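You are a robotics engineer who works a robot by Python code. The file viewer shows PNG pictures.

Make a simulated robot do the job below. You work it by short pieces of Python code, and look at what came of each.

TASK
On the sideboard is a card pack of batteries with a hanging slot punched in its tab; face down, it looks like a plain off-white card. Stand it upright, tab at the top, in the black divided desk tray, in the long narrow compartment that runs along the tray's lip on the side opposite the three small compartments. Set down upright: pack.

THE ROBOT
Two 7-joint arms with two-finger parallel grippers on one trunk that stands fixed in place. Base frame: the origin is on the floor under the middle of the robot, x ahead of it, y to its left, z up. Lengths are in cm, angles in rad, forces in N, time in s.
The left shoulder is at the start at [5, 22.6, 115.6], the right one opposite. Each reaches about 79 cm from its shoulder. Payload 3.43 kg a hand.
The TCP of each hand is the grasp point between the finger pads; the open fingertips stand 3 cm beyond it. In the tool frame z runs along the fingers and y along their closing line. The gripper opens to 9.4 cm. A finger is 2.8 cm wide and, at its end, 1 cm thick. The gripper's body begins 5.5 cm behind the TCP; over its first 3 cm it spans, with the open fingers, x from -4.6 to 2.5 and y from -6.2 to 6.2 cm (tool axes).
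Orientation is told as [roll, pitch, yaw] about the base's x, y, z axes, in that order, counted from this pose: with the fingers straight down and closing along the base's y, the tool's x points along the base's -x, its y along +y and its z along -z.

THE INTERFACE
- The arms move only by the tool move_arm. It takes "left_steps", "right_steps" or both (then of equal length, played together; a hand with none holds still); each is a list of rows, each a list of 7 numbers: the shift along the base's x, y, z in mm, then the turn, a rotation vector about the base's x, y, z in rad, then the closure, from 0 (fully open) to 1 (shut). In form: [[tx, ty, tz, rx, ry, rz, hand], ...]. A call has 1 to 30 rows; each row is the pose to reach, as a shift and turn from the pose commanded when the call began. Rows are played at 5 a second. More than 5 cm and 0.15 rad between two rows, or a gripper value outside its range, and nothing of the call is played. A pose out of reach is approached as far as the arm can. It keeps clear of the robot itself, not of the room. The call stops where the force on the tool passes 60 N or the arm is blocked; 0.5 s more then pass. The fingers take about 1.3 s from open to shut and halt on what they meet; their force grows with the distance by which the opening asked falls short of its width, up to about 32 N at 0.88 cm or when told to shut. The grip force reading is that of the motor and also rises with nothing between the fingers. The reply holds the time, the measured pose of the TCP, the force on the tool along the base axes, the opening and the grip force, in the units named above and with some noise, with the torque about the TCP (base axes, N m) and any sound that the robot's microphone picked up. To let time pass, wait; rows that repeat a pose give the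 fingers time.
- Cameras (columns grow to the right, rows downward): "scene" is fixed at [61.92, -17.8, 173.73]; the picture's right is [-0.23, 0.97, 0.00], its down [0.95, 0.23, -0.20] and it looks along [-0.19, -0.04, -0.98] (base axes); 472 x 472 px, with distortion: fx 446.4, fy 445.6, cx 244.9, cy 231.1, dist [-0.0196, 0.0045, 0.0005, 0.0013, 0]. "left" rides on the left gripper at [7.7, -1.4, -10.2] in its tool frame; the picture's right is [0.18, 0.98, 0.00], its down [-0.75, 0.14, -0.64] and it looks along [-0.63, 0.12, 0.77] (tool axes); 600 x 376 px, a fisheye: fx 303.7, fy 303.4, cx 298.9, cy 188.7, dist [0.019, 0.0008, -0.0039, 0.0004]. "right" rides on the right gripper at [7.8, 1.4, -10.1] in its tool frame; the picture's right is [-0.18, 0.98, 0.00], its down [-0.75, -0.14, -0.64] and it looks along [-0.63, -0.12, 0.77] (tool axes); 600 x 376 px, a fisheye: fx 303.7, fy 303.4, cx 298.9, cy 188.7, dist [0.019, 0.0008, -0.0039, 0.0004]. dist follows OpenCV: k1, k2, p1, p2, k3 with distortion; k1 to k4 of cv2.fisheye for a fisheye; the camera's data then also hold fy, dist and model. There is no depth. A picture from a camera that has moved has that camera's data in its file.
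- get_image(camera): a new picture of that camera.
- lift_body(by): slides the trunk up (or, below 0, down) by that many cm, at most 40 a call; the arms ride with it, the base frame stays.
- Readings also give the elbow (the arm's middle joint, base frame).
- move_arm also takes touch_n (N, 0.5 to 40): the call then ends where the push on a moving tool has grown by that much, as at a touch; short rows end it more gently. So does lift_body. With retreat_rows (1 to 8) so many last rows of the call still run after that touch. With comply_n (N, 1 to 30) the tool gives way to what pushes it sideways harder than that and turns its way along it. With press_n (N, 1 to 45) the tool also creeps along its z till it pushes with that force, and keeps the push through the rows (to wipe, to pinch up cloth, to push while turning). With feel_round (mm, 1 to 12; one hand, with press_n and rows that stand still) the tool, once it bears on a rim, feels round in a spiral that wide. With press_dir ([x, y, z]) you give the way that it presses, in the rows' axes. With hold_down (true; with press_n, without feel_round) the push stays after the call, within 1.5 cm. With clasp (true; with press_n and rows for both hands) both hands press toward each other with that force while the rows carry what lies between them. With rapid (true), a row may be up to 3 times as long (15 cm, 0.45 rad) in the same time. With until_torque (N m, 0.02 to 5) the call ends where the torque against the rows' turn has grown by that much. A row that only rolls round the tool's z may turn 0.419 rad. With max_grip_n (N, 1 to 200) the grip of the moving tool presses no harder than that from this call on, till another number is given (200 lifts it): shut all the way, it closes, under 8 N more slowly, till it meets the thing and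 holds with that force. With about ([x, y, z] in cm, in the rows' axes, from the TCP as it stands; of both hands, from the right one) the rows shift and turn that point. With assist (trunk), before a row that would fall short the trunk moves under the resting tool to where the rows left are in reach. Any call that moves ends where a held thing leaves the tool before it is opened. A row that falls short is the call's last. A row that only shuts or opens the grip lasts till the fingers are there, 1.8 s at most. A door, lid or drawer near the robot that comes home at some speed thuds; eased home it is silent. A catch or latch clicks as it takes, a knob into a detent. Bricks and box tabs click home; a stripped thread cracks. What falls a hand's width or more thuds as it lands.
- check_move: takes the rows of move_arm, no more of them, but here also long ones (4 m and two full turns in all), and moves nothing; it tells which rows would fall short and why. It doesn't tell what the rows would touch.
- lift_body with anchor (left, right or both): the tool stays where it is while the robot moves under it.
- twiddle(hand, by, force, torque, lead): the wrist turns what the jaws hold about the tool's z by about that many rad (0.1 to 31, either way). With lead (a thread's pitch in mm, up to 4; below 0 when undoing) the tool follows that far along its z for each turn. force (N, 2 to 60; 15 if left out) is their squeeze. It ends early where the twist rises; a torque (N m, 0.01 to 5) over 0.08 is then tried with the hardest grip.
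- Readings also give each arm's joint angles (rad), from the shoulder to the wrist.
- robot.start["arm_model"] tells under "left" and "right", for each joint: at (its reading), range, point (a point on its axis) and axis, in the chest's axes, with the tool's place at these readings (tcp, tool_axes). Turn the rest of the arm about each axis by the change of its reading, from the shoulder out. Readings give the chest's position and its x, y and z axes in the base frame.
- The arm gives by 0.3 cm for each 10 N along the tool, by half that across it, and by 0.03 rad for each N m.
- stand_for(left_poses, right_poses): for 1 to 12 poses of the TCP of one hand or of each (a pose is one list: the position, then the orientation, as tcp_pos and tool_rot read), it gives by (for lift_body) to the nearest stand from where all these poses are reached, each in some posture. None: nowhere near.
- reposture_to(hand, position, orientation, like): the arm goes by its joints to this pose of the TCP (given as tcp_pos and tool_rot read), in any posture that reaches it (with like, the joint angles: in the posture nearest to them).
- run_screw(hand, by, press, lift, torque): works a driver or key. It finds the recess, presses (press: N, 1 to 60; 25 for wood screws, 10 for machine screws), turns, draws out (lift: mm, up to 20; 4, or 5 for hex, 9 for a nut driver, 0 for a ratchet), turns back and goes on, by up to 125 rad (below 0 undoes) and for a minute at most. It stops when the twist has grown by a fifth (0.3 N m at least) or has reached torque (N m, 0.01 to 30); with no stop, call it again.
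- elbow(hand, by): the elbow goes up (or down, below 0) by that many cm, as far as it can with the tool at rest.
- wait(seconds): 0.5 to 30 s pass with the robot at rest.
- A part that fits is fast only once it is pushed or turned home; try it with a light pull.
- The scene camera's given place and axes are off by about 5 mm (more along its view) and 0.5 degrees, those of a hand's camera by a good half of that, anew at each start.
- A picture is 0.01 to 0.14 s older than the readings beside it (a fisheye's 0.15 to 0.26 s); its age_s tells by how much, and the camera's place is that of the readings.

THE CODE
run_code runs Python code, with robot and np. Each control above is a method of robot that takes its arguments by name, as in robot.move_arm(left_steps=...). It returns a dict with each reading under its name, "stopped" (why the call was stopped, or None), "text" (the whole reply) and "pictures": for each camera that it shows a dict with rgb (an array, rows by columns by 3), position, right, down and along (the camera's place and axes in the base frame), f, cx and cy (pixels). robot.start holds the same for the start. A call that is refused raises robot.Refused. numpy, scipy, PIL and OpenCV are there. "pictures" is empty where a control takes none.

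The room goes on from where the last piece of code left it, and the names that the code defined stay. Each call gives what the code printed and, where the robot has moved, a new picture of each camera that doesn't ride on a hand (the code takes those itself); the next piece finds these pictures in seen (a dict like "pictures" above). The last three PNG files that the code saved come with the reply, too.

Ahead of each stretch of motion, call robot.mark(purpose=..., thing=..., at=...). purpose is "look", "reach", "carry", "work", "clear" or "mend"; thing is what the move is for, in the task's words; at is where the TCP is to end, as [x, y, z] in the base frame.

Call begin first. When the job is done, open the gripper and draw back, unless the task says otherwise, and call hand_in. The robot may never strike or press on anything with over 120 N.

Request:
begin()

```text
The code runs in /workdir/runs/start0.
clock: 0.0
left_tcp_pos: [34.55, -2.36, 109.89]
left_tool_rot: [0.0, 0.001, 0.0]
left_contact_force: [-0.6, -0.5, -0.4]
left_torque: [0.01, 0.05, 0.02]
left_opening: 9.4
left_gripper_force: 0.1
left_joint angles: [1.892, 0.211, -1.466, 1.775, -1.227, 1.669, -1.543]
left_elbow: [33.54, 27.09, 125.4]
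right_tcp_pos: [28.52, -36.26, 107.72]
right_tool_rot: [0.0, 0.0, 0.001]
right_contact_force: [0.1, 1.1, 0.0]
right_torque: [0.0, 0.0, -0.04]
right_opening: 9.4
right_gripper_force: 0.0
right_joint angles: [0.442, 1.744, -0.089, 2.251, -1.22, 1.742, -2.477]
right_elbow: [4.72, -52.58, 121.01]
trunk travel left (down, up): [-18.3, 8.3]
chest position: [0.11, 0.11, 115.55]
chest axes: [[1.0, 0.0, 0.0], [0.0, 1.0, 0.0], [0.0, 0.0, 1.0]]
at 0 s; pictures: scene
```

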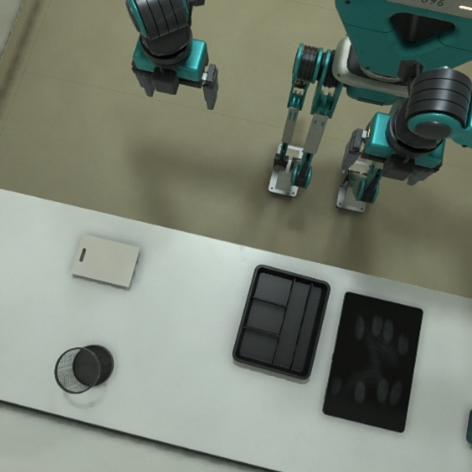

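```python
from PIL import Image
import cv2
print(robot.start.keys())
p=robot.start['pictures']['scene']
print({k:v for k,v in p.items() if k!='rgb'})
im=Image.fromarray(p['rgb'])
im.resize((1416,1416),Image.LANCZOS).save('s.png')
l=robot.get_image(camera='left'); r=robot.get_image(camera='right')
print(l.keys())
print(l['text'])
Image.fromarray(l['pictures']['left']['rgb']).resize((1200,752),Image.LANCZOS).save('l.png')
Image.fromarray(r['pictures']['right']['rgb']).resize((1200,752),Image.LANCZOS).save('r.png')
print(robot.start['arm_model'])
```

```text
dict_keys(['stopped', 'text', 'clock', 'left_tcp_pos', 'left_tool_rot', 'left_contact_force', 'left_torque', 'left_opening', 'left_gripper_force', 'left_joint angles', 'left_elbow', 'right_tcp_pos', 'right_tool_rot', 'right_contact_force', 'right_torque', 'right_opening', 'right_gripper_force', 'right_joint angles', 'right_elbow', 'trunk travel left (down, up)', 'chest position', 'chest axes', 'pictures', 'arm_model'])
{'position': array([ 61.92, -17.8 , 173.73]), 'right': array([-0.2298,  0.9732,  0.    ]), 'down': array([ 0.9545,  0.2253, -0.1954]), 'along': array([-0.1902, -0.0449, -0.9807]), 'f': 446.4, 'cx': 244.9, 'cy': 231.1, 'fy': 445.6, 'dist': array([-0.0196,  0.0045,  0.0005,  0.0013,  0.    ]), 'model': 'radial', 'age_s': 0.099}
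dict_keys(['stopped', 'text', 'taken', 'pictures'])
taken
{'left': {'at': [1.89194, 0.21066, -1.4666, 1.775, -1.22697, 1.66888, -1.54287], 'range': [[-1.15192, 2.96706], [-0.40143, 2.56563], [-2.56563, 2.56563], [0.03491, 2.51327], [-2.86234, 2.86234], [-2.00713, 2.00713], [-3.00197, 3.00197]], 'point': [[5.0, 16.12, 0.0], [5.0, 22.56, 0.0], [13.46, 24.47, 2.81], [33.52, 26.97, 9.71], [35.15, 17.63, 11.3], [34.61, -2.26, 13.27], [34.61, -2.26, 7.77]], 'axis': [[0.0, -1.0, 0.0], [-0.3157, 0.0, 0.9489], [-0.9279, -0.2092, -0.3087], [0.3346, -0.1017, -0.9368], [0.027, 0.9948, -0.0984], [0.9996, -0.0272, 0.0001], [-0.0001, 0.0004, 1.0]], 'slides': [False, False, False, False, False, False, False], 'tcp': [34.61, -2.27, -5.73], 'tool_axes': [[-1.0, -0.0007, -0.0001], [-0.0007, 1.0, -0.0004], [0.0001, -0.0004, -1.0]]}, 'right': {'at': [0.44087, 1.74446, -0.08849, 2.25113, -1.21964, 1.74236, -2.47749], 'range': [[-1.15192, 2.96706], [-0.40143, 2.56563], [-2.56563, 2.56563], [0.03491, 2.51327], [-2.86234, 2.86234], [-2.00713, 2.00713], [-3.00197, 3.00197]], 'point': [[5.0, -16.12, 0.0], [5.0, -22.56, 0.0], [4.33, -31.54, 1.42], [4.64, -52.52, 5.44], [13.0, -48.35, 7.73], [28.5, -36.2, 11.14], [28.51, -36.2, 5.64]], 'axis': [[0.0, -1.0, 0.0], [-0.9044, 0.0, -0.4267], [-0.0737, -0.985, 0.1562], [-0.3387, 0.1721, 0.925], [0.7756, 0.6077, 0.1709], [-0.6167, 0.7872, -0.0004], [0.0004, -0.0002, -1.0]], 'slides': [False, False, False, False, False, False, False], 'tcp': [28.51, -36.2, -7.86], 'tool_axes': [[-1.0, -0.0004, -0.0004], [-0.0004, 1.0, -0.0002], [0.0004, -0.0002, -1.0]]}}
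at 0 s; pictures: s.png, l.png, r.png
```

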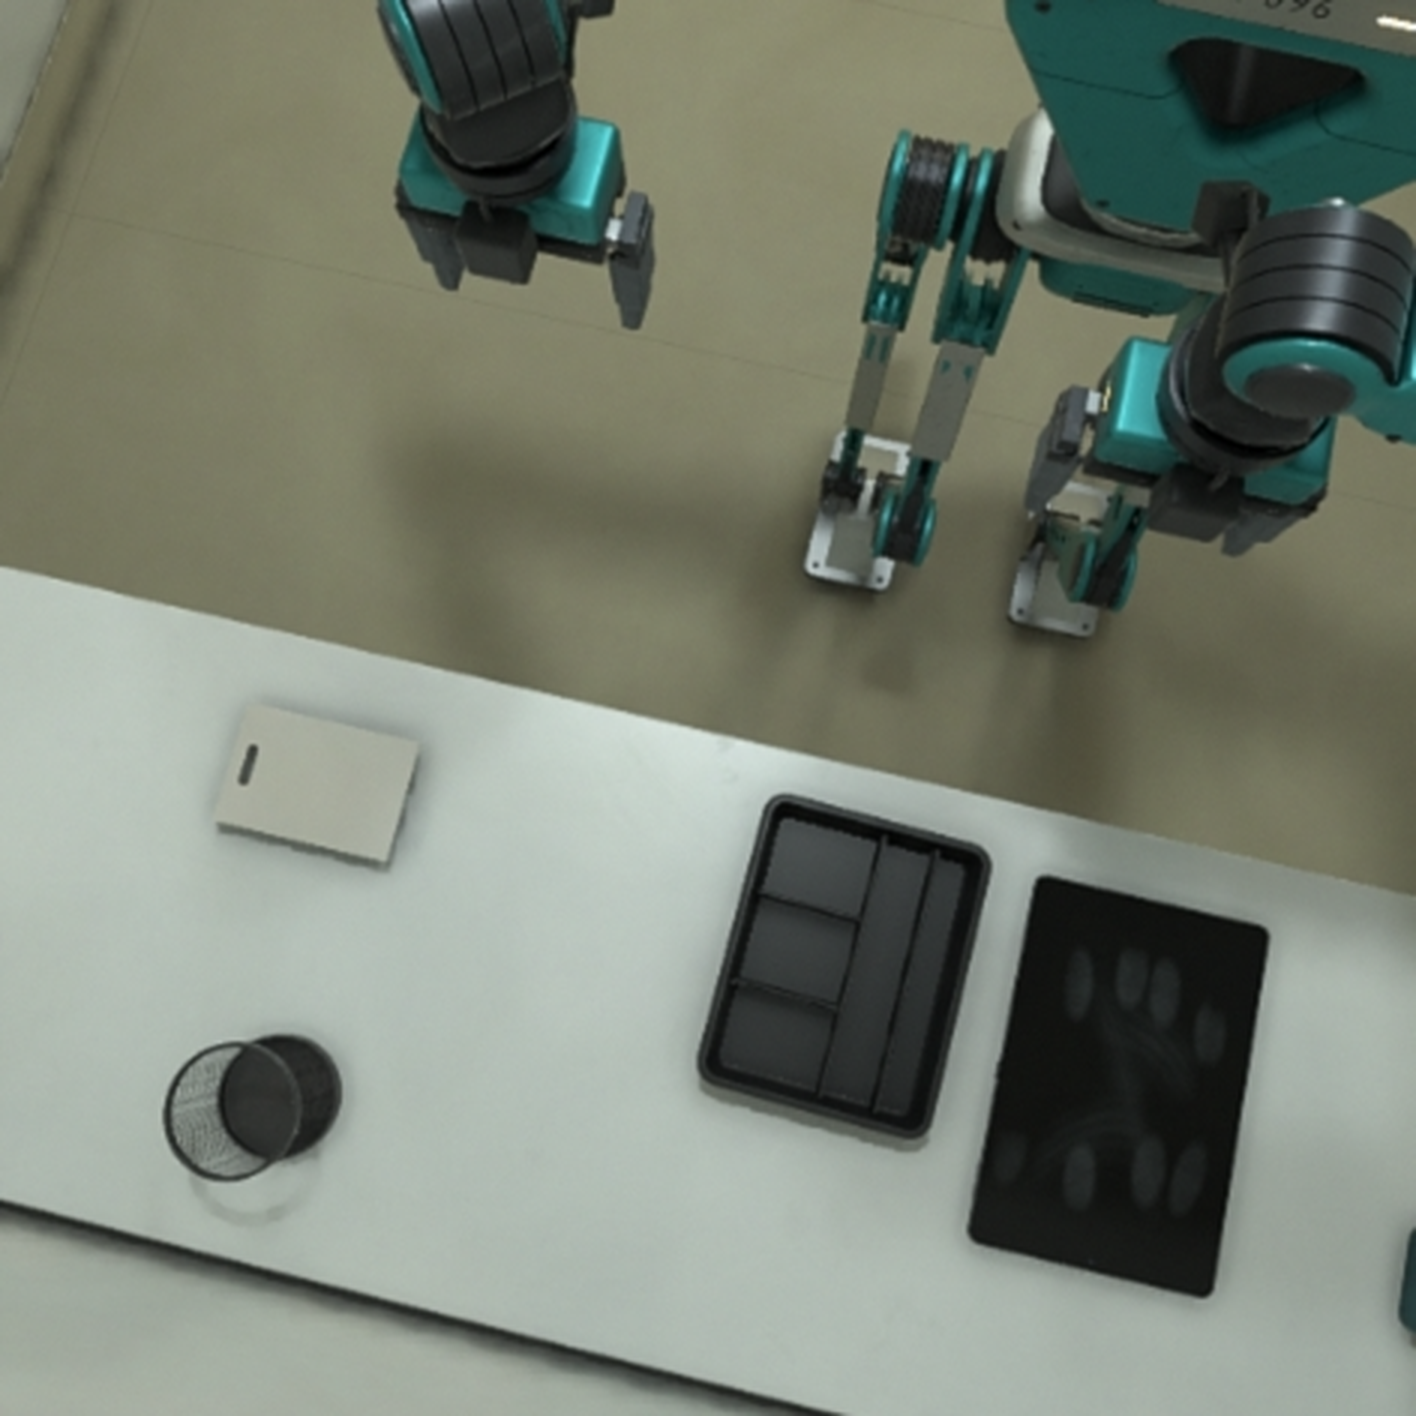

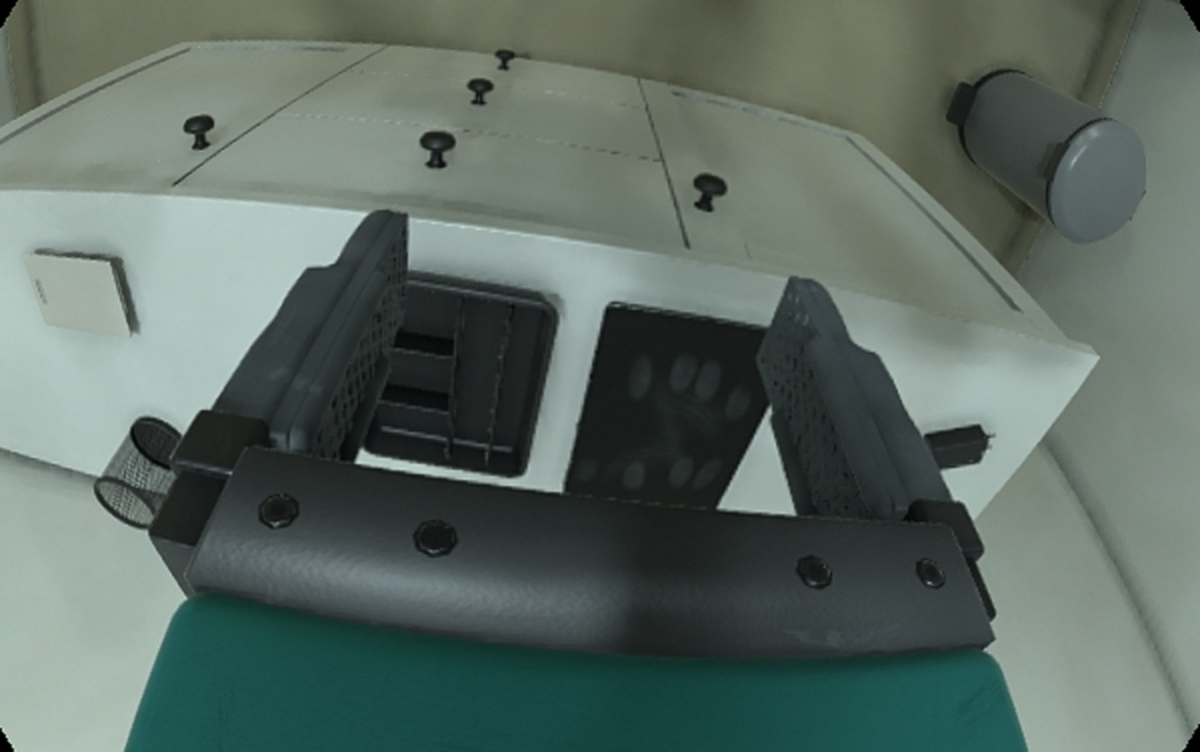

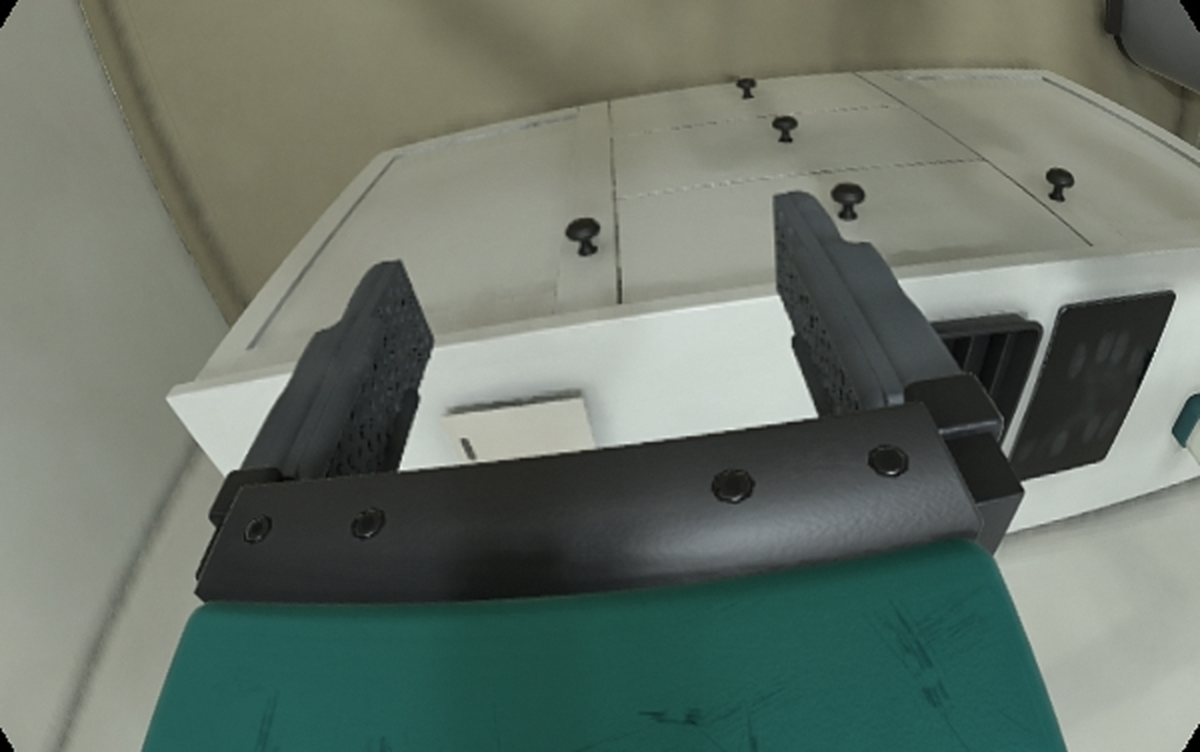

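```python
def avg(cam,n=8):
    ps=[robot.get_image(camera=cam)['pictures'][cam] for _ in range(n)]
    q=dict(ps[-1]); q['rgb']=np.mean([x['rgb'].astype(float) for x in ps],0)
    return q
S0=avg('scene'); L0=avg('left'); R0=avg('right')
for q in (L0,R0): print({k:v for k,v in q.items() if k!='rgb'})
def crop(q,x0,y0,x1,y1,s,name,gamma=1.0,grid=10,pts=None,gain=1.0):
    a=np.clip(q['rgb'].astype(float)[y0:y1,x0:x1]/255*gain,0,1)**gamma*255
    a=cv2.resize(a.astype(np.float32),None,fx=s,fy=s,interpolation=cv2.INTER_CUBIC)
    a=np.ascontiguousarray(np.clip(a,0,255).astype(np.uint8))
    if grid:
        for x in range((x0//grid+1)*grid,x1,grid):
            X=int((x-x0+0.5)*s); cv2.line(a,(X,0),(X,8),(255,0,0),1); cv2.putText(a,str(x),(X-12,20),0,0.4,(255,0,0),1)
        for y in range((y0//grid+1)*grid,y1,grid):
            Y=int((y-y0+0.5)*s); cv2.line(a,(0,Y),(8,Y),(255,0,0),1); cv2.putText(a,str(y),(10,Y+4),0,0.4,(255,0,0),1)
    if pts is not None:
        for u,v in pts:
            cv2.circle(a,(int((u-x0+0.5)*s),int((v-y0+0.5)*s)),2,(255,0,255),-1)
    Image.fromarray(a).save(name)
crop(S0,60,225,150,300,12,'a.png')
crop(L0,0,110,90,185,12,'b.png')
crop(R0,210,180,310,245,12,'c.png')
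```

```text
{'position': array([ 26.89,  -3.86, 119.81]), 'right': array([-0.1852,  0.9827, -0.0013]), 'down': array([0.7541, 0.143 , 0.641 ]), 'along': array([ 0.63  ,  0.1178, -0.7676]), 'f': 303.7, 'cx': 298.9, 'cy': 188.7, 'fy': 303.4, 'dist': array([ 0.019 ,  0.0008, -0.0039,  0.0004]), 'model': 'fisheye', 'age_s': 0.179}
{'position': array([ 20.83, -34.65, 117.84]), 'right': array([ 1.824e-01,  9.833e-01, -4.000e-04]), 'down': array([ 0.7544, -0.1396,  0.6414]), 'along': array([ 0.6306, -0.1173, -0.7672]), 'f': 303.7, 'cx': 298.9, 'cy': 188.7, 'fy': 303.4, 'dist': array([ 0.019 ,  0.0008, -0.0039,  0.0004]), 'model': 'fisheye', 'age_s': 0.199}
at 0 s; pictures: a.png, b.png, c.png
```

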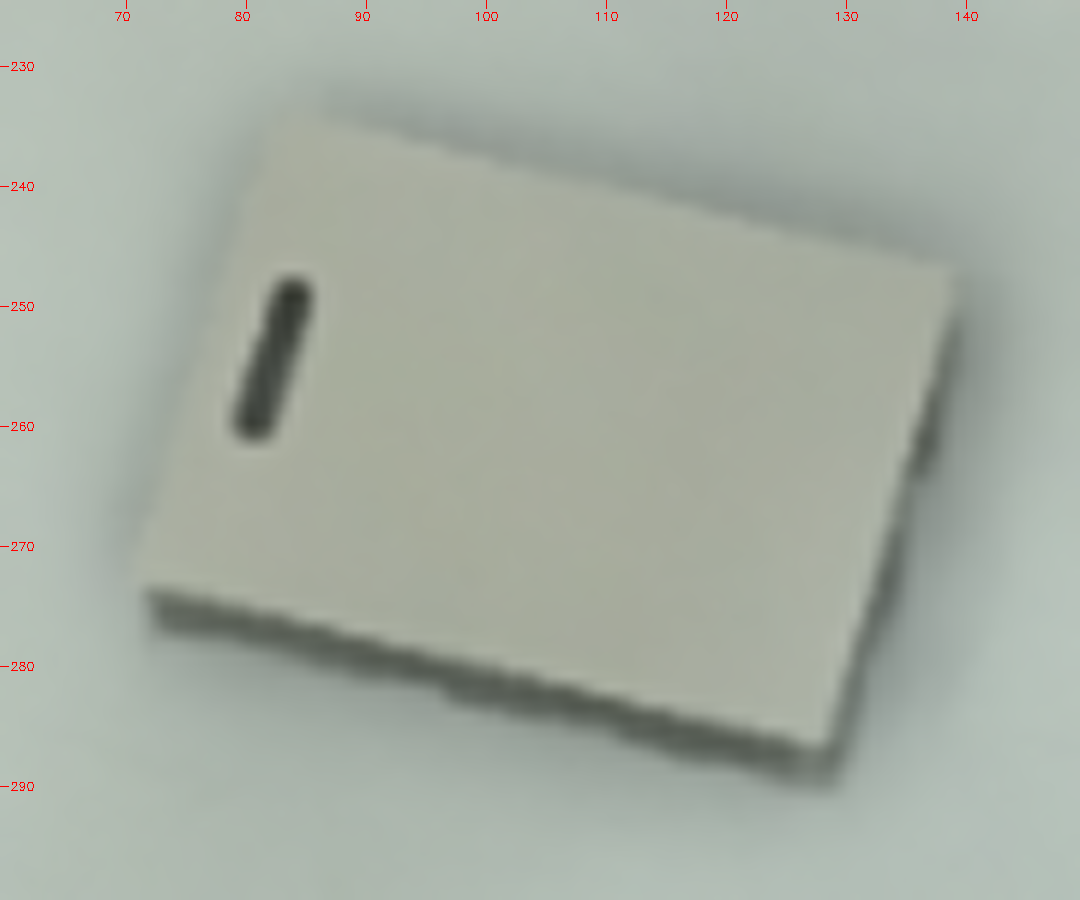

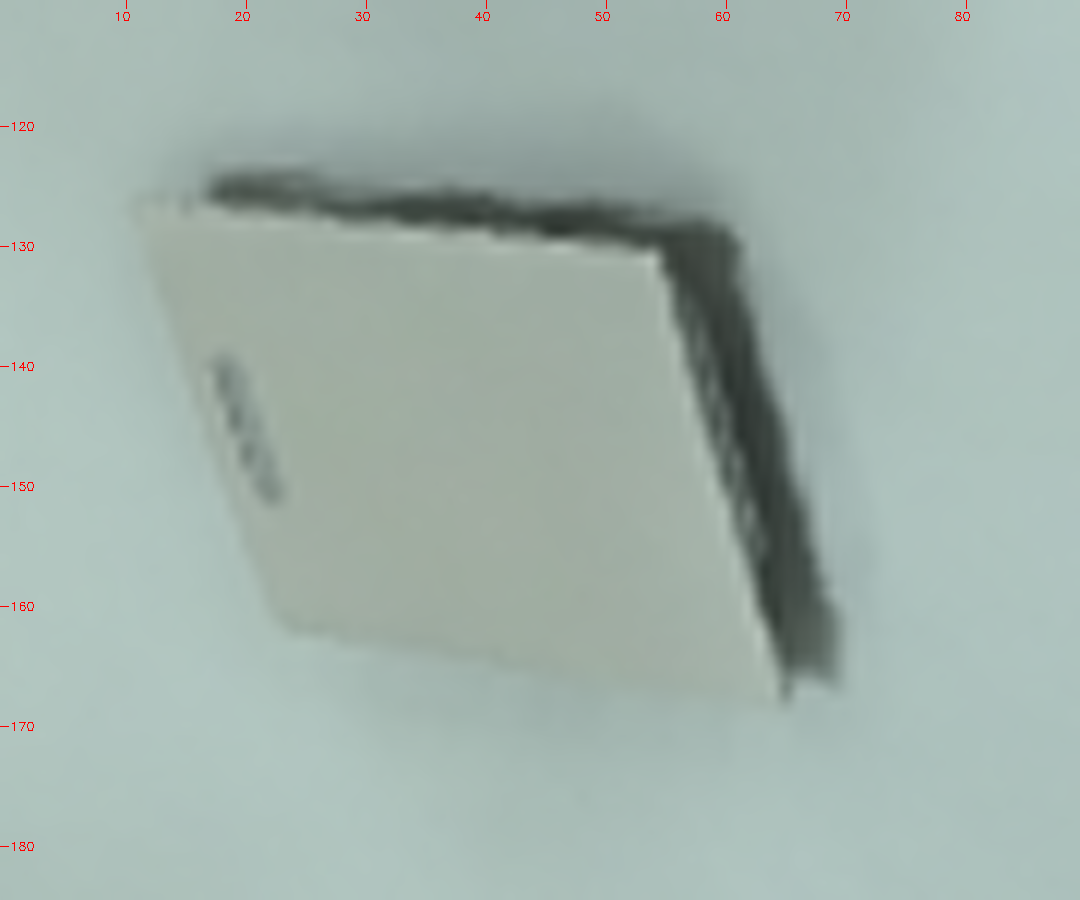

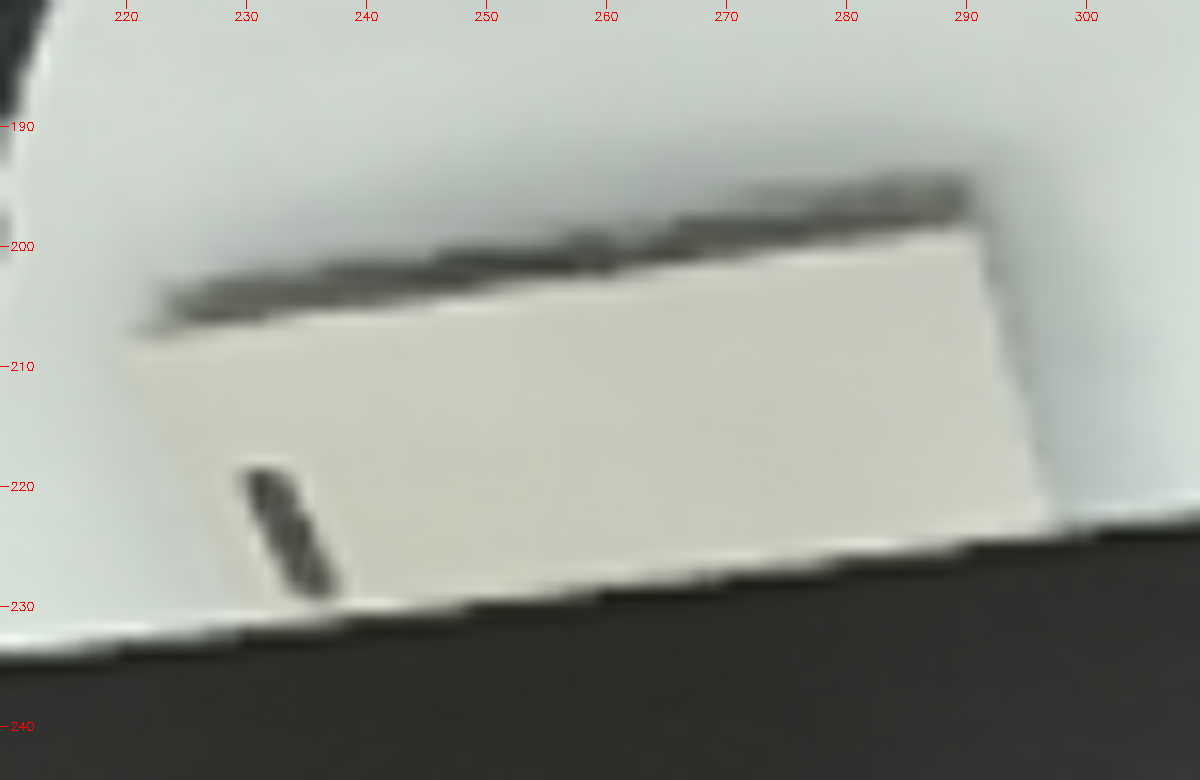

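```python
from scipy.spatial.transform import Rotation as Rot
def K(q): return np.array([[q['f'],0,q['cx']],[0,q['fy'],q['cy']],[0,0,1.]])
def Rc(q): return np.array([q['right'],q['down'],q['along']]).T
def ray(q,u,v):
    pt=np.array([[[u,v]]],float)
    if q['model']=='fisheye': n=cv2.fisheye.undistortPoints(pt,K(q),np.array(q['dist'],float))[0,0]
    else: n=cv2.undistortPoints(pt,K(q),np.array(q['dist'],float))[0,0]
    d=Rc(q)@np.array([n[0],n[1],1]); return np.array(q['position'],float),d/np.linalg.norm(d)
def proj(q,P):
    P=np.atleast_2d(np.array(P,float)); c=(P-q['position'])@Rc(q)
    if q['model']=='fisheye':
        r=np.hypot(c[:,0],c[:,1]); th=np.arctan2(r,c[:,2]); k=q['dist']
        td=th*(1+k[0]*th**2+k[1]*th**4+k[2]*th**6+k[3]*th**8)
        return np.c_[q['cx']+q['f']*td*c[:,0]/r,q['cy']+q['fy']*td*c[:,1]/r]
    return cv2.projectPoints(c,np.zeros(3),np.zeros(3),K(q),np.array(q['dist'],float))[0][:,0]
def onz(q,u,v,z):
    o,d=ray(q,u,v); return o+d*(z-o[2])/d[2]
def tri(*obs):
    A=np.zeros((3,3));b=np.zeros(3);rs=[ray(*o) for o in obs]
    for o,d in rs:
        M=np.eye(3)-np.outer(d,d);A+=M;b+=M@o
    P=np.linalg.solve(A,b)
    return P.round(2),[round(float(np.linalg.norm(np.cross(P-o,d))),2) for o,d in rs]
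np.set_printoptions(suppress=True,precision=3)
print(tri((S0,82.6,233.3),(L0,10.6,126.6),(R0,219.7,208.2)))
print(tri((S0,139.6,247),(L0,54.5,130.6),(R0,290.8,198.7)))
print(tri((S0,128.6,286.6),(L0,64.8,168.3)))
print(tri((S0,71,273),(L0,23.2,161.7)))
print(tri((S0,82.3,254.5),(L0,20,145.3),(R0,233.6,224)))
crop(S0,220,250,345,395,8,'a.png',gamma=0.55)
crop(L0,170,120,320,255,8,'b.png',gamma=0.55)
crop(R0,455,135,600,255,8,'c.png',gamma=0.55)
```

```text
(array([ 52.59, -54.54,  81.96]), [0.54, 0.37, 0.61])
(array([ 52.56, -42.16,  81.95]), [0.43, 0.33, 0.47])
(array([ 61.01, -42.36,  82.16]), [0.16, 0.16])
(array([ 61.17, -54.7 ,  82.05]), [0.27, 0.27])
(array([ 56.83, -53.42,  81.87]), [0.41, 0.38, 0.59])
at 0 s; pictures: a.png, b.png, c.png
```

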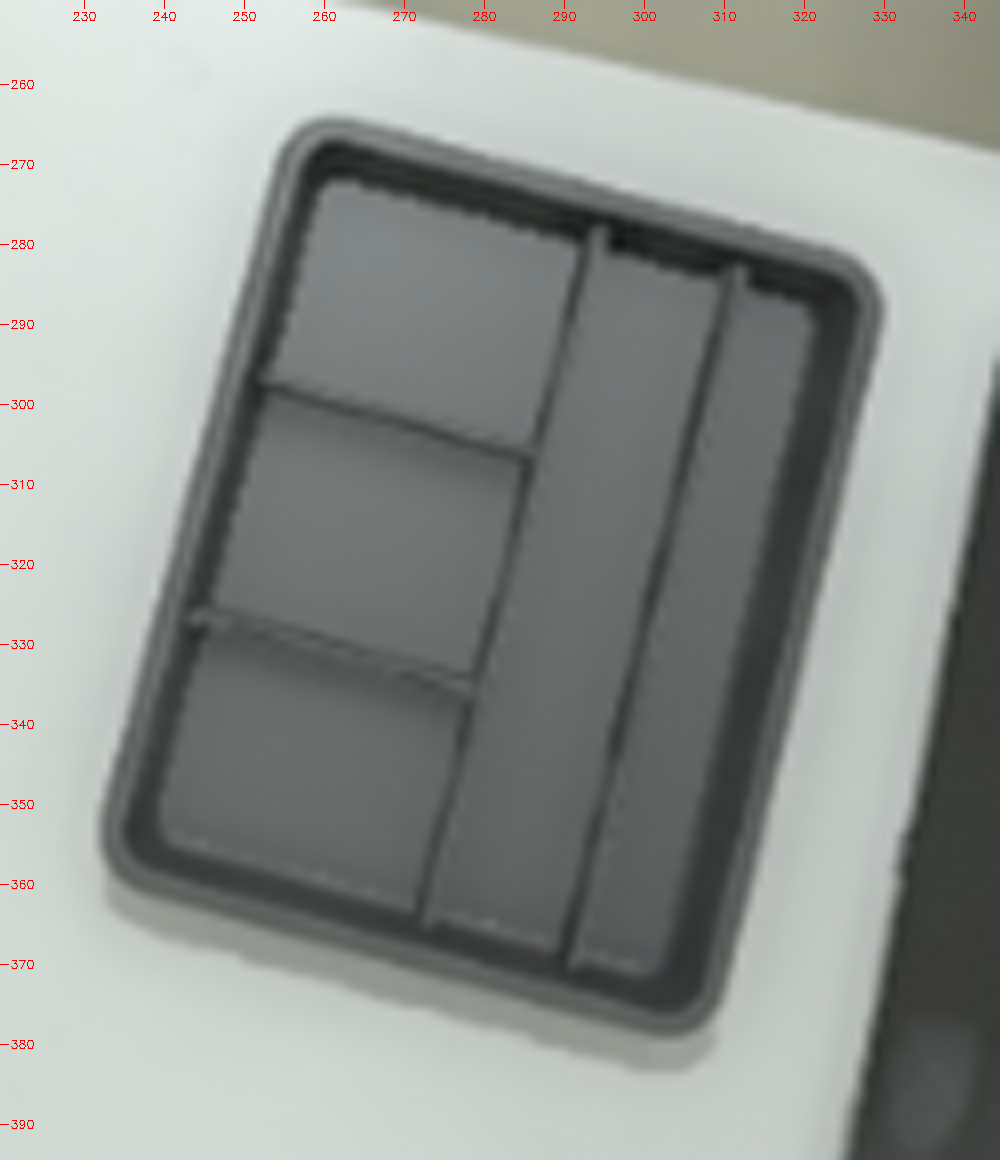

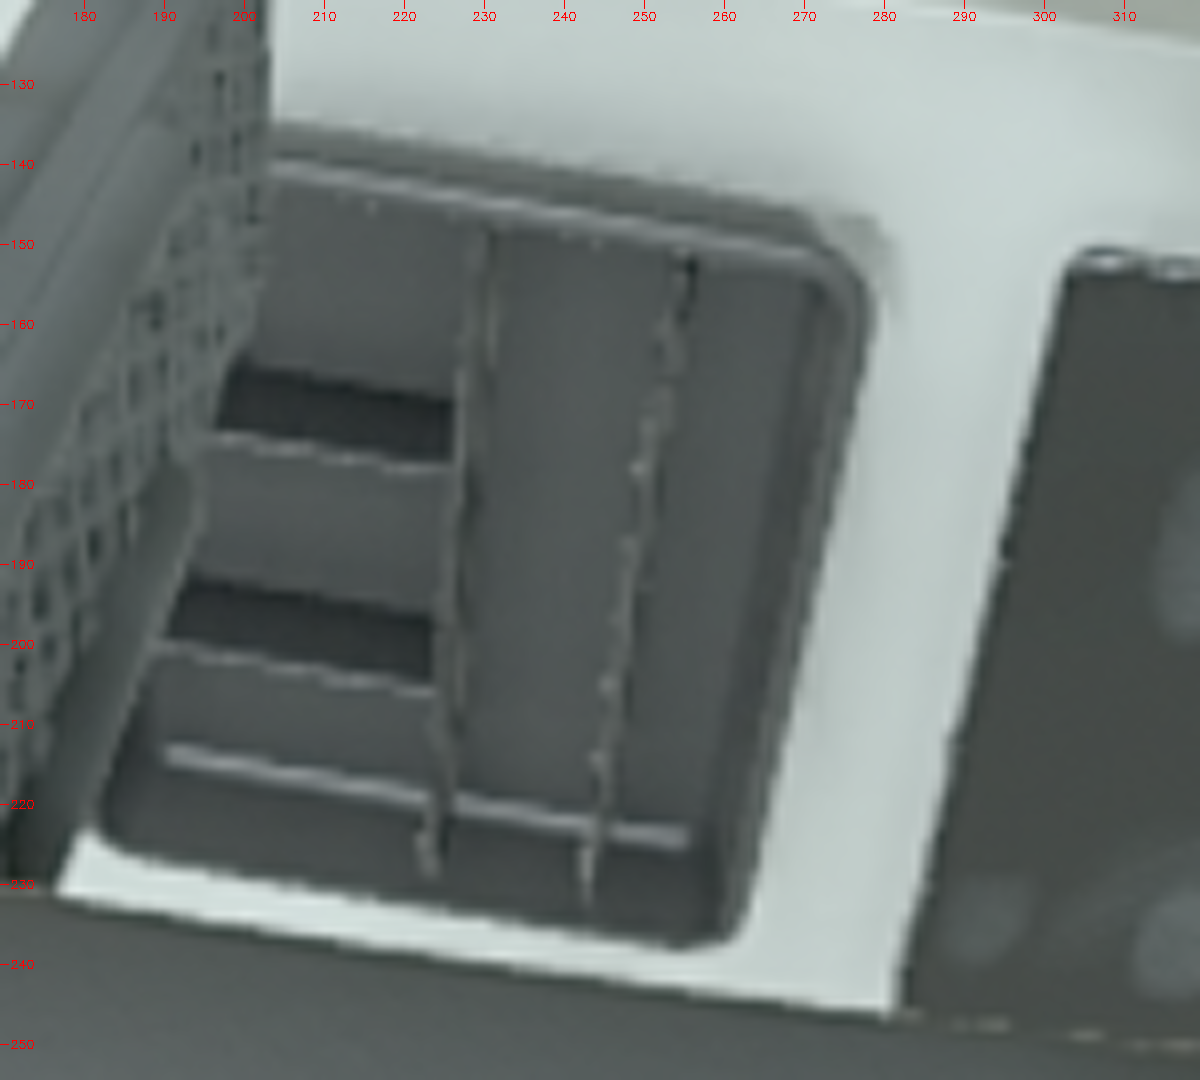

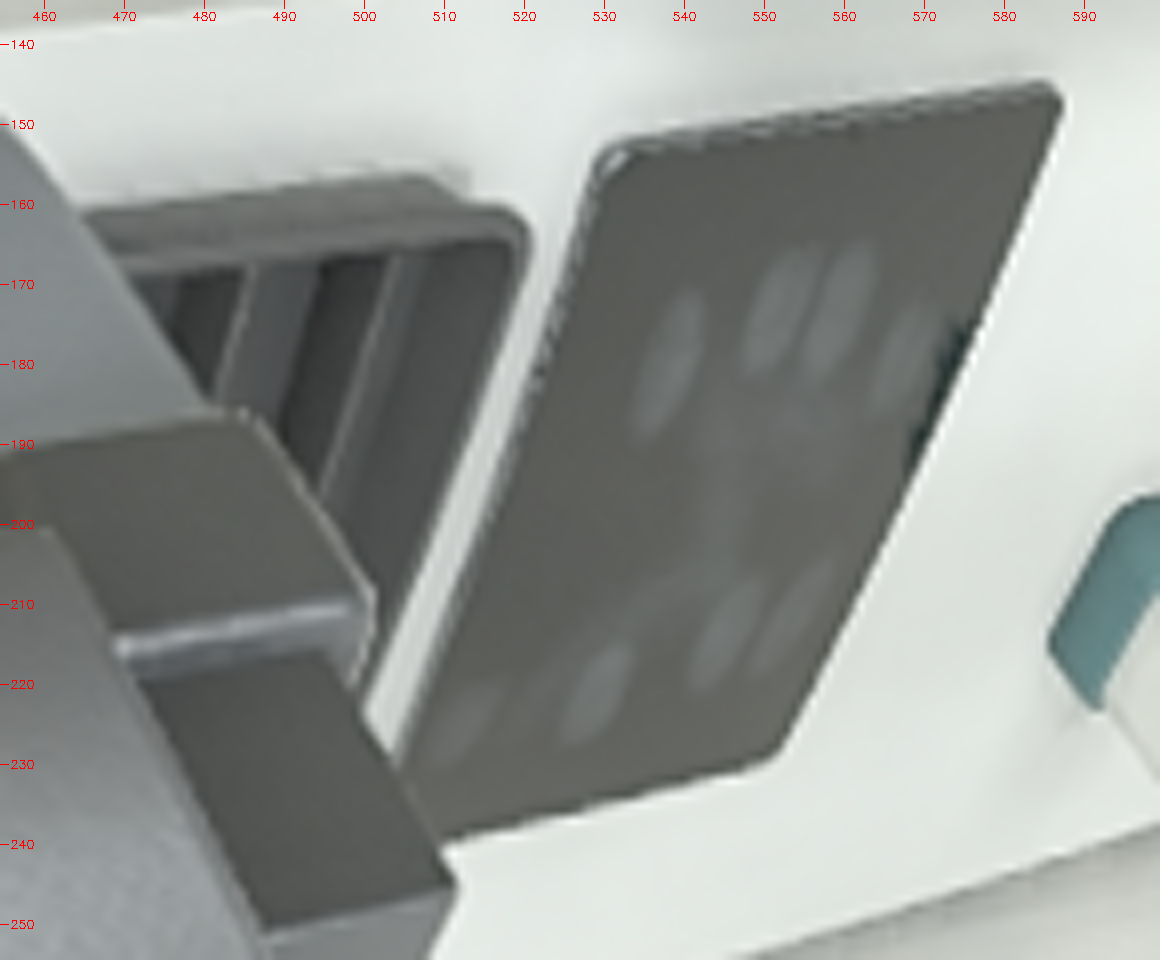

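```python
crop(S0,315,280,435,440,7,'a.png',gamma=0.5)
crop(L0,275,140,395,265,8,'b.png',gamma=0.5)
crop(S0,115,0,230,120,9,'c.png',gamma=0.7)
print('div junction 1',tri((S0,286,306.3),(L0,226.7,178.3)))
print('div junction 2',tri((S0,279,335.8),(L0,224.3,205.8)))
print('div far end',tri((S0,272.3,365.5),(L0,223,229)),tri((S0,290.5,370.5),(L0,242.7,232.5)))
print('rim corner near',tri((S0,327.6,283.5),(L0,276.5,153),(R0,519.5,161.5)))
print('rim corner far',tri((S0,307.3,377.8),(L0,261,237)))
print('rim corner far2',tri((S0,233.3,358),(L0,182.5,224.7)))
```

```text
div junction 1 (array([ 57.47, -10.06,  82.45]), [0.3, 0.3])
div junction 2 (array([ 63.46, -10.23,  82.61]), [0.26, 0.26])
div far end (array([ 69.32, -10.33,  82.77]), [0.23, 0.23]) (array([69.41, -6.64, 82.84]), [0.25, 0.25])
rim corner near (array([50.92, -2.79, 82.76]), [0.34, 0.31, 0.35])
rim corner far (array([69.99, -3.17, 82.82]), [0.24, 0.24])
rim corner far2 (array([ 69.71, -18.11,  82.93]), [0.24, 0.24])
at 0 s; pictures: a.png, b.png, c.png
```

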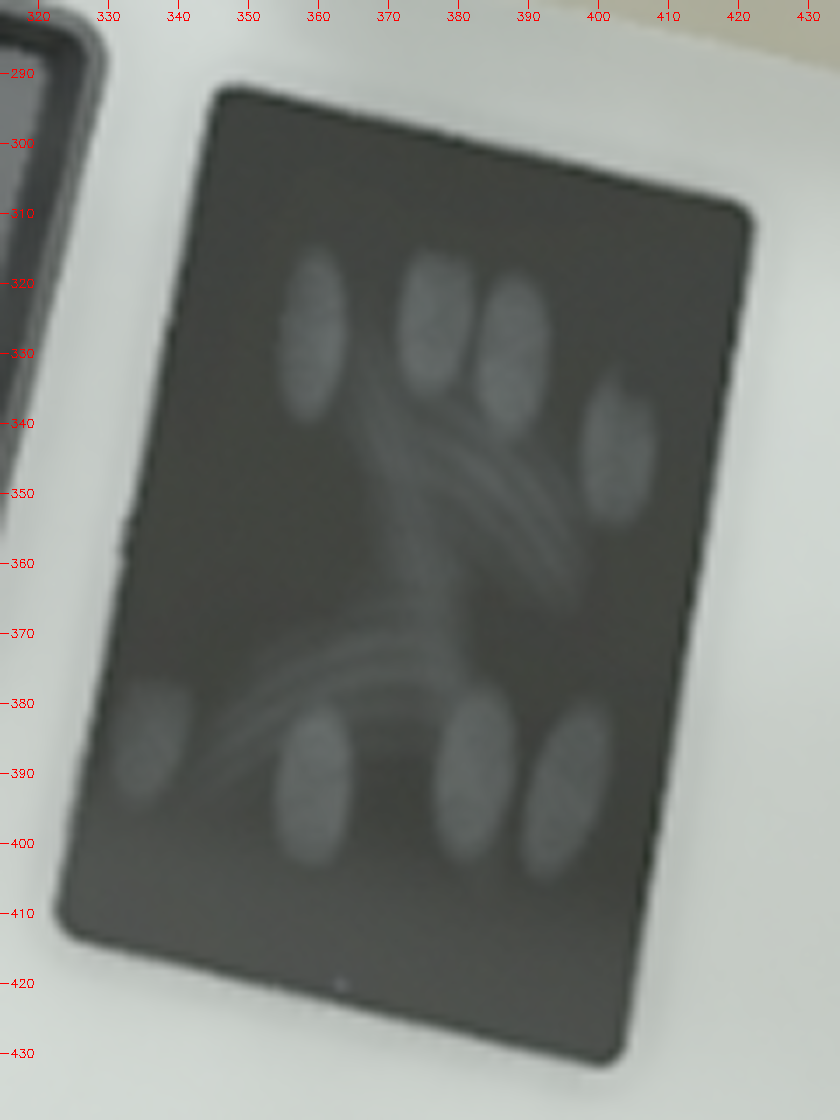

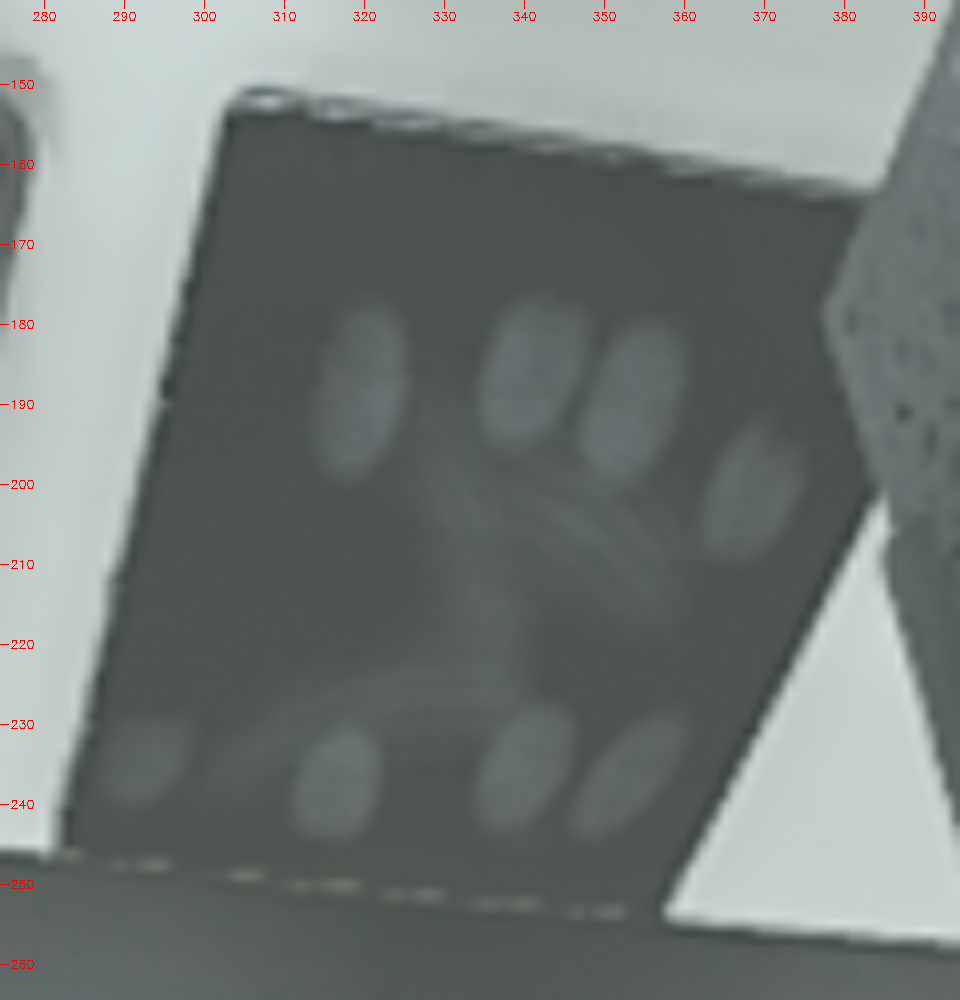

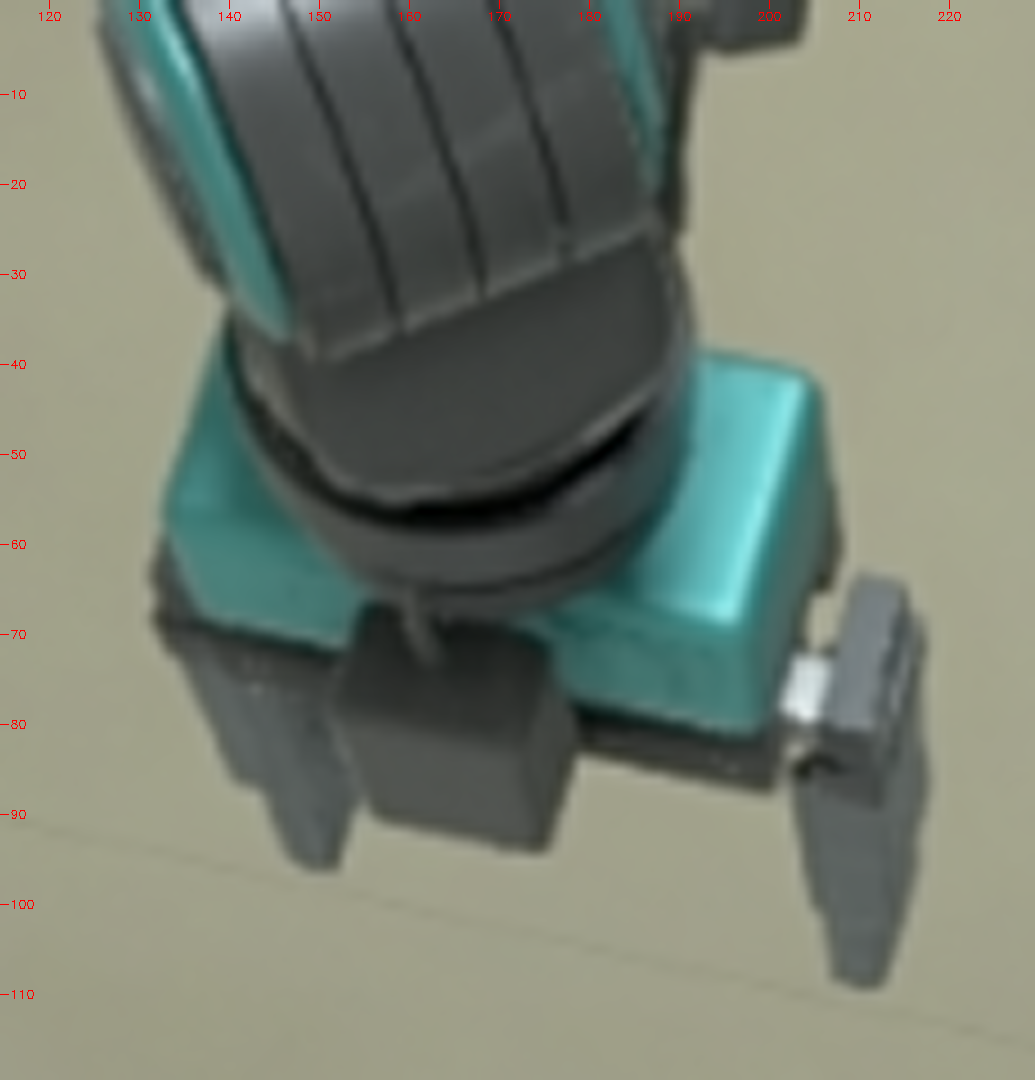

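```python
from scipy.optimize import least_squares
def adj(q,p):
    q=dict(q); R=Rot.from_rotvec(p[3:6]).as_matrix()@Rc(q)
    q['position']=np.array(q['position'])+p[:3]; q['right'],q['down'],q['along']=R.T; return q
obs={
'p1':dict(S=(82.6,233.3),L=(10.6,126.6),R=(219.7,208.2)),
'p2':dict(S=(139.6,247),L=(54.5,130.6),R=(290.8,198.7)),
'p3':dict(S=(128.6,286.6),L=(64.8,168.3)),
'p4':dict(S=(71,273),L=(23.2,161.7)),
'slot':dict(S=(82.3,254.5),L=(20,145.3),R=(233.6,224)),
'j1':dict(S=(286,306.3),L=(226.7,178.3)),
'j2':dict(S=(279,335.8),L=(224.3,205.8)),
'rim1':dict(S=(327.6,283.5),L=(276.5,153),R=(519.5,161.5)),
'rim2':dict(S=(307.3,377.8),L=(261,237)),
'rim3':dict(S=(233.3,358),L=(182.5,224.7)),
'f1':dict(S=(359.2,327.4),L=(319.4,188.8),R=(538,180)),
'f2':dict(S=(376.7,325.5),L=(341,186),R=(552,173.3)),
'f3':dict(S=(387.8,330.2),L=(353.5,189.3),R=(559.3,173)),
'f4':dict(S=(402.7,344.2),L=(368.3,201.3),R=(568,179.5)),
'f5':dict(S=(359.3,391.8),L=(316.7,237.5),R=(529.3,221)),
'f6':dict(S=(382.2,390.2),L=(340.2,235.5),R=(545,214)),
'f7':dict(S=(395.3,392.5),L=(353,236.7),R=(553.5,211.5)),
't1':dict(S=(345.5,292.3),L=(303.5,152),R=(530.3,153.7)),
't2':dict(S=(421.7,309.3),R=(586.7,145.8)),
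't3':dict(S=(403,431.3),R=(551.5,229.3)),
}
cams=dict(S=S0,L=L0,R=R0); names=list(obs)
P0=np.array([tri(*[(cams[c],*uv) for c,uv in obs[n].items()])[0] for n in names])
def res(x):
    cs={c:adj(cams[c],x[6*i:6*i+6]) for i,c in enumerate('SLR')}
    P=x[18:].reshape(-1,3); r=[]
    for n,p in zip(names,P):
        for c,uv in obs[n].items(): r+=list((proj(cs[c],p)[0]-uv)/0.4)
    r+=list(x[:18]/np.array([.4,.4,.7,.006,.006,.006]+[.2,.2,.2,.004,.004,.004]*2))
    return np.array(r)
s=least_squares(res,np.r_[np.zeros(18),P0.ravel()],loss='soft_l1')
print(s.x[:18].reshape(3,6),np.sqrt(np.mean(s.fun**2)))
for n,p in zip(names,s.x[18:].reshape(-1,3)): print(n,p)
pS,pL,pR=s.x[:18].reshape(3,6)
Sa,La,Ra=adj(S0,pS),adj(L0,pL),adj(R0,pR)
print('floor far edge',tri((Sa,290.8,369.3),(La,244,223)))
# front edge of the sideboard top
for z in (79,79.5,80,80.5,81):
    print(z,onz(Sa,236,244.5,z),onz(Sa,10,191,z),onz(La,300,123.5,z),onz(Ra,300,160,z))
```

```text
[[ 0.046  0.255 -0.097  0.003 -0.003 -0.   ]
 [-0.131 -0.008 -0.048  0.006  0.003 -0.   ]
 [ 0.113 -0.048  0.056 -0.004 -0.002 -0.002]] 0.424420542868165
p1 [ 52.745 -54.51   81.569]
p2 [ 52.755 -42.12   81.527]
p3 [ 61.126 -42.156  81.462]
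p4 [ 61.274 -54.562  81.329]
slot [ 57.001 -53.406  81.467]
j1 [57.688 -9.681 81.814]
j2 [63.719 -9.864 81.982]
rim1 [51.274 -2.443 82.199]
rim2 [70.316 -2.735 82.208]
rim3 [ 69.971 -17.799  82.302]
f1 [58.356  5.852 80.272]
f2 [57.157  9.312 80.251]
f3 [57.558 11.718 80.131]
f4 [59.6   15.119 80.378]
f5 [70.738  8.242 80.22 ]
f6 [69.429 12.654 80.211]
f7 [69.258 15.279 80.269]
t1 [51.896  1.856 79.801]
t2 [51.747 17.972 79.86 ]
t3 [76.139 18.001 80.225]
floor far edge (array([69.64, -6.12, 79.89]), [0.15, 0.15])
79 [ 47.188 -22.748  79.   ] [ 47.025 -74.223  79.   ] [47.491  0.422 79.   ] [ 47.348 -39.637  79.   ]
79.5 [ 47.266 -22.72   79.5  ] [ 47.103 -73.923  79.5  ] [47.236  0.37  79.5  ] [ 47.009 -39.573  79.5  ]
80 [ 47.344 -22.693  80.   ] [ 47.182 -73.624  80.   ] [46.982  0.317 80.   ] [ 46.669 -39.51   80.   ]
80.5 [ 47.422 -22.665  80.5  ] [ 47.261 -73.324  80.5  ] [46.728  0.264 80.5  ] [ 46.33  -39.446  80.5  ]
81 [ 47.5   -22.638  81.   ] [ 47.34  -73.025  81.   ] [46.473  0.212 81.   ] [ 45.99  -39.383  81.   ]
at 0 s; pictures: none, as the robot has not moved
```

```python
R_home=np.diag([-1.,1,-1])
def rpy2R(r): return Rot.from_euler('xyz',r).as_matrix()@R_home
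def R2rpy(R): return Rot.from_matrix(R@R_home.T).as_euler('xyz')
AM=robot.start['arm_model']
def fk(h,q,chest=np.array([0.11,0.11,115.55])):
    m=AM[h]; R=np.eye(3); t=np.zeros(3); pts=[]
    for i in range(7):
        p=np.array(m['point'][i]); pts.append(R@p+t+chest)
        Ri=Rot.from_rotvec(np.array(m['axis'][i])*(q[i]-m['at'][i])).as_matrix()
        t=t+R@(p-Ri@p); R=R@Ri
    return R@np.array(m['tcp'])+t+chest, R@np.array(m['tool_axes']).T, np.array(pts)
print(fk('right',robot.start['right_joint angles']))
st=robot.start
def row(p0,R0_,p,R,g): return list((np.array(p)-p0)*10)+list(Rot.from_matrix(R@R0_.T).as_rotvec())+[g]
pr=np.array(st['right_tcp_pos']); Rr=rpy2R(st['right_tool_rot'])
def Rx(a): return Rot.from_euler('x',a,degrees=True).as_matrix()
def Ry(a): return Rot.from_euler('y',a,degrees=True).as_matrix()
def Rz(a): return Rot.from_euler('z',a,degrees=True).as_matrix()
for a,y in ((45,-53),(20,-52),(0,-52),(0,-50),(0,-46.5),(-10,-46),(-20,-45.5)):
    R=Rx(a)@Rz(-90)@R_home
    p=[56.8,y,83.8]
    c=robot.check_move(right_steps=[row(pr,Rr,p,R,0)])
    sf=robot.stand_for(right_poses=[p+list(R2rpy(R))])
    print(a,y,c['text'],'|',sf['text'])
```

```text
(array([ 28.638, -36.087, 107.7  ]), array([[-1.   ,  0.   ,  0.002],
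       [ 0.   ,  1.   ,  0.   ],
       [-0.002,  0.   , -1.   ]]), array([[  5.11 , -16.01 , 115.55 ],
       [  5.11 , -22.45 , 115.55 ],
       [  4.44 , -31.431, 116.966],
       [  4.75 , -52.413, 120.976],
       [ 13.109, -48.244, 123.274],
       [ 28.606, -36.095, 126.7  ],
       [ 28.623, -36.093, 121.2  ]]))
45 -53 right hand would fall short: row 1 (row 1: the arm is stretched; short by 11.0 cm and 0.471 rad; no clear posture reaches the last pose from here; with assist the robot looks for a place from which the rows are in reach) | by: None
20 -52 right hand would fall short: row 1 (row 1: the arm is stretched; short by 5.0 cm and 0.192 rad; no clear posture reaches the last pose from here; it does with the tool turned by [-0.367, -0.349, -0.122] rad about the base axes; with assist the robot looks for a place from which the rows are in reach) | by: None
0 -52 right hand would fall short: row 1 (row 1: the arm is stretched; short by 1.1 cm and 0.035 rad; the last pose is in reach with the trunk moved by -5.0 cm; with assist the robot looks for a place from which the rows are in reach) | by: None
0 -50 every row is in reach | by: None
0 -46.5 every row is in reach | by: None
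-10 -46 every row is in reach | by: -10.0
-20 -45.5 every row is in reach | by: -10.0
at 0 s; pictures: scene
```

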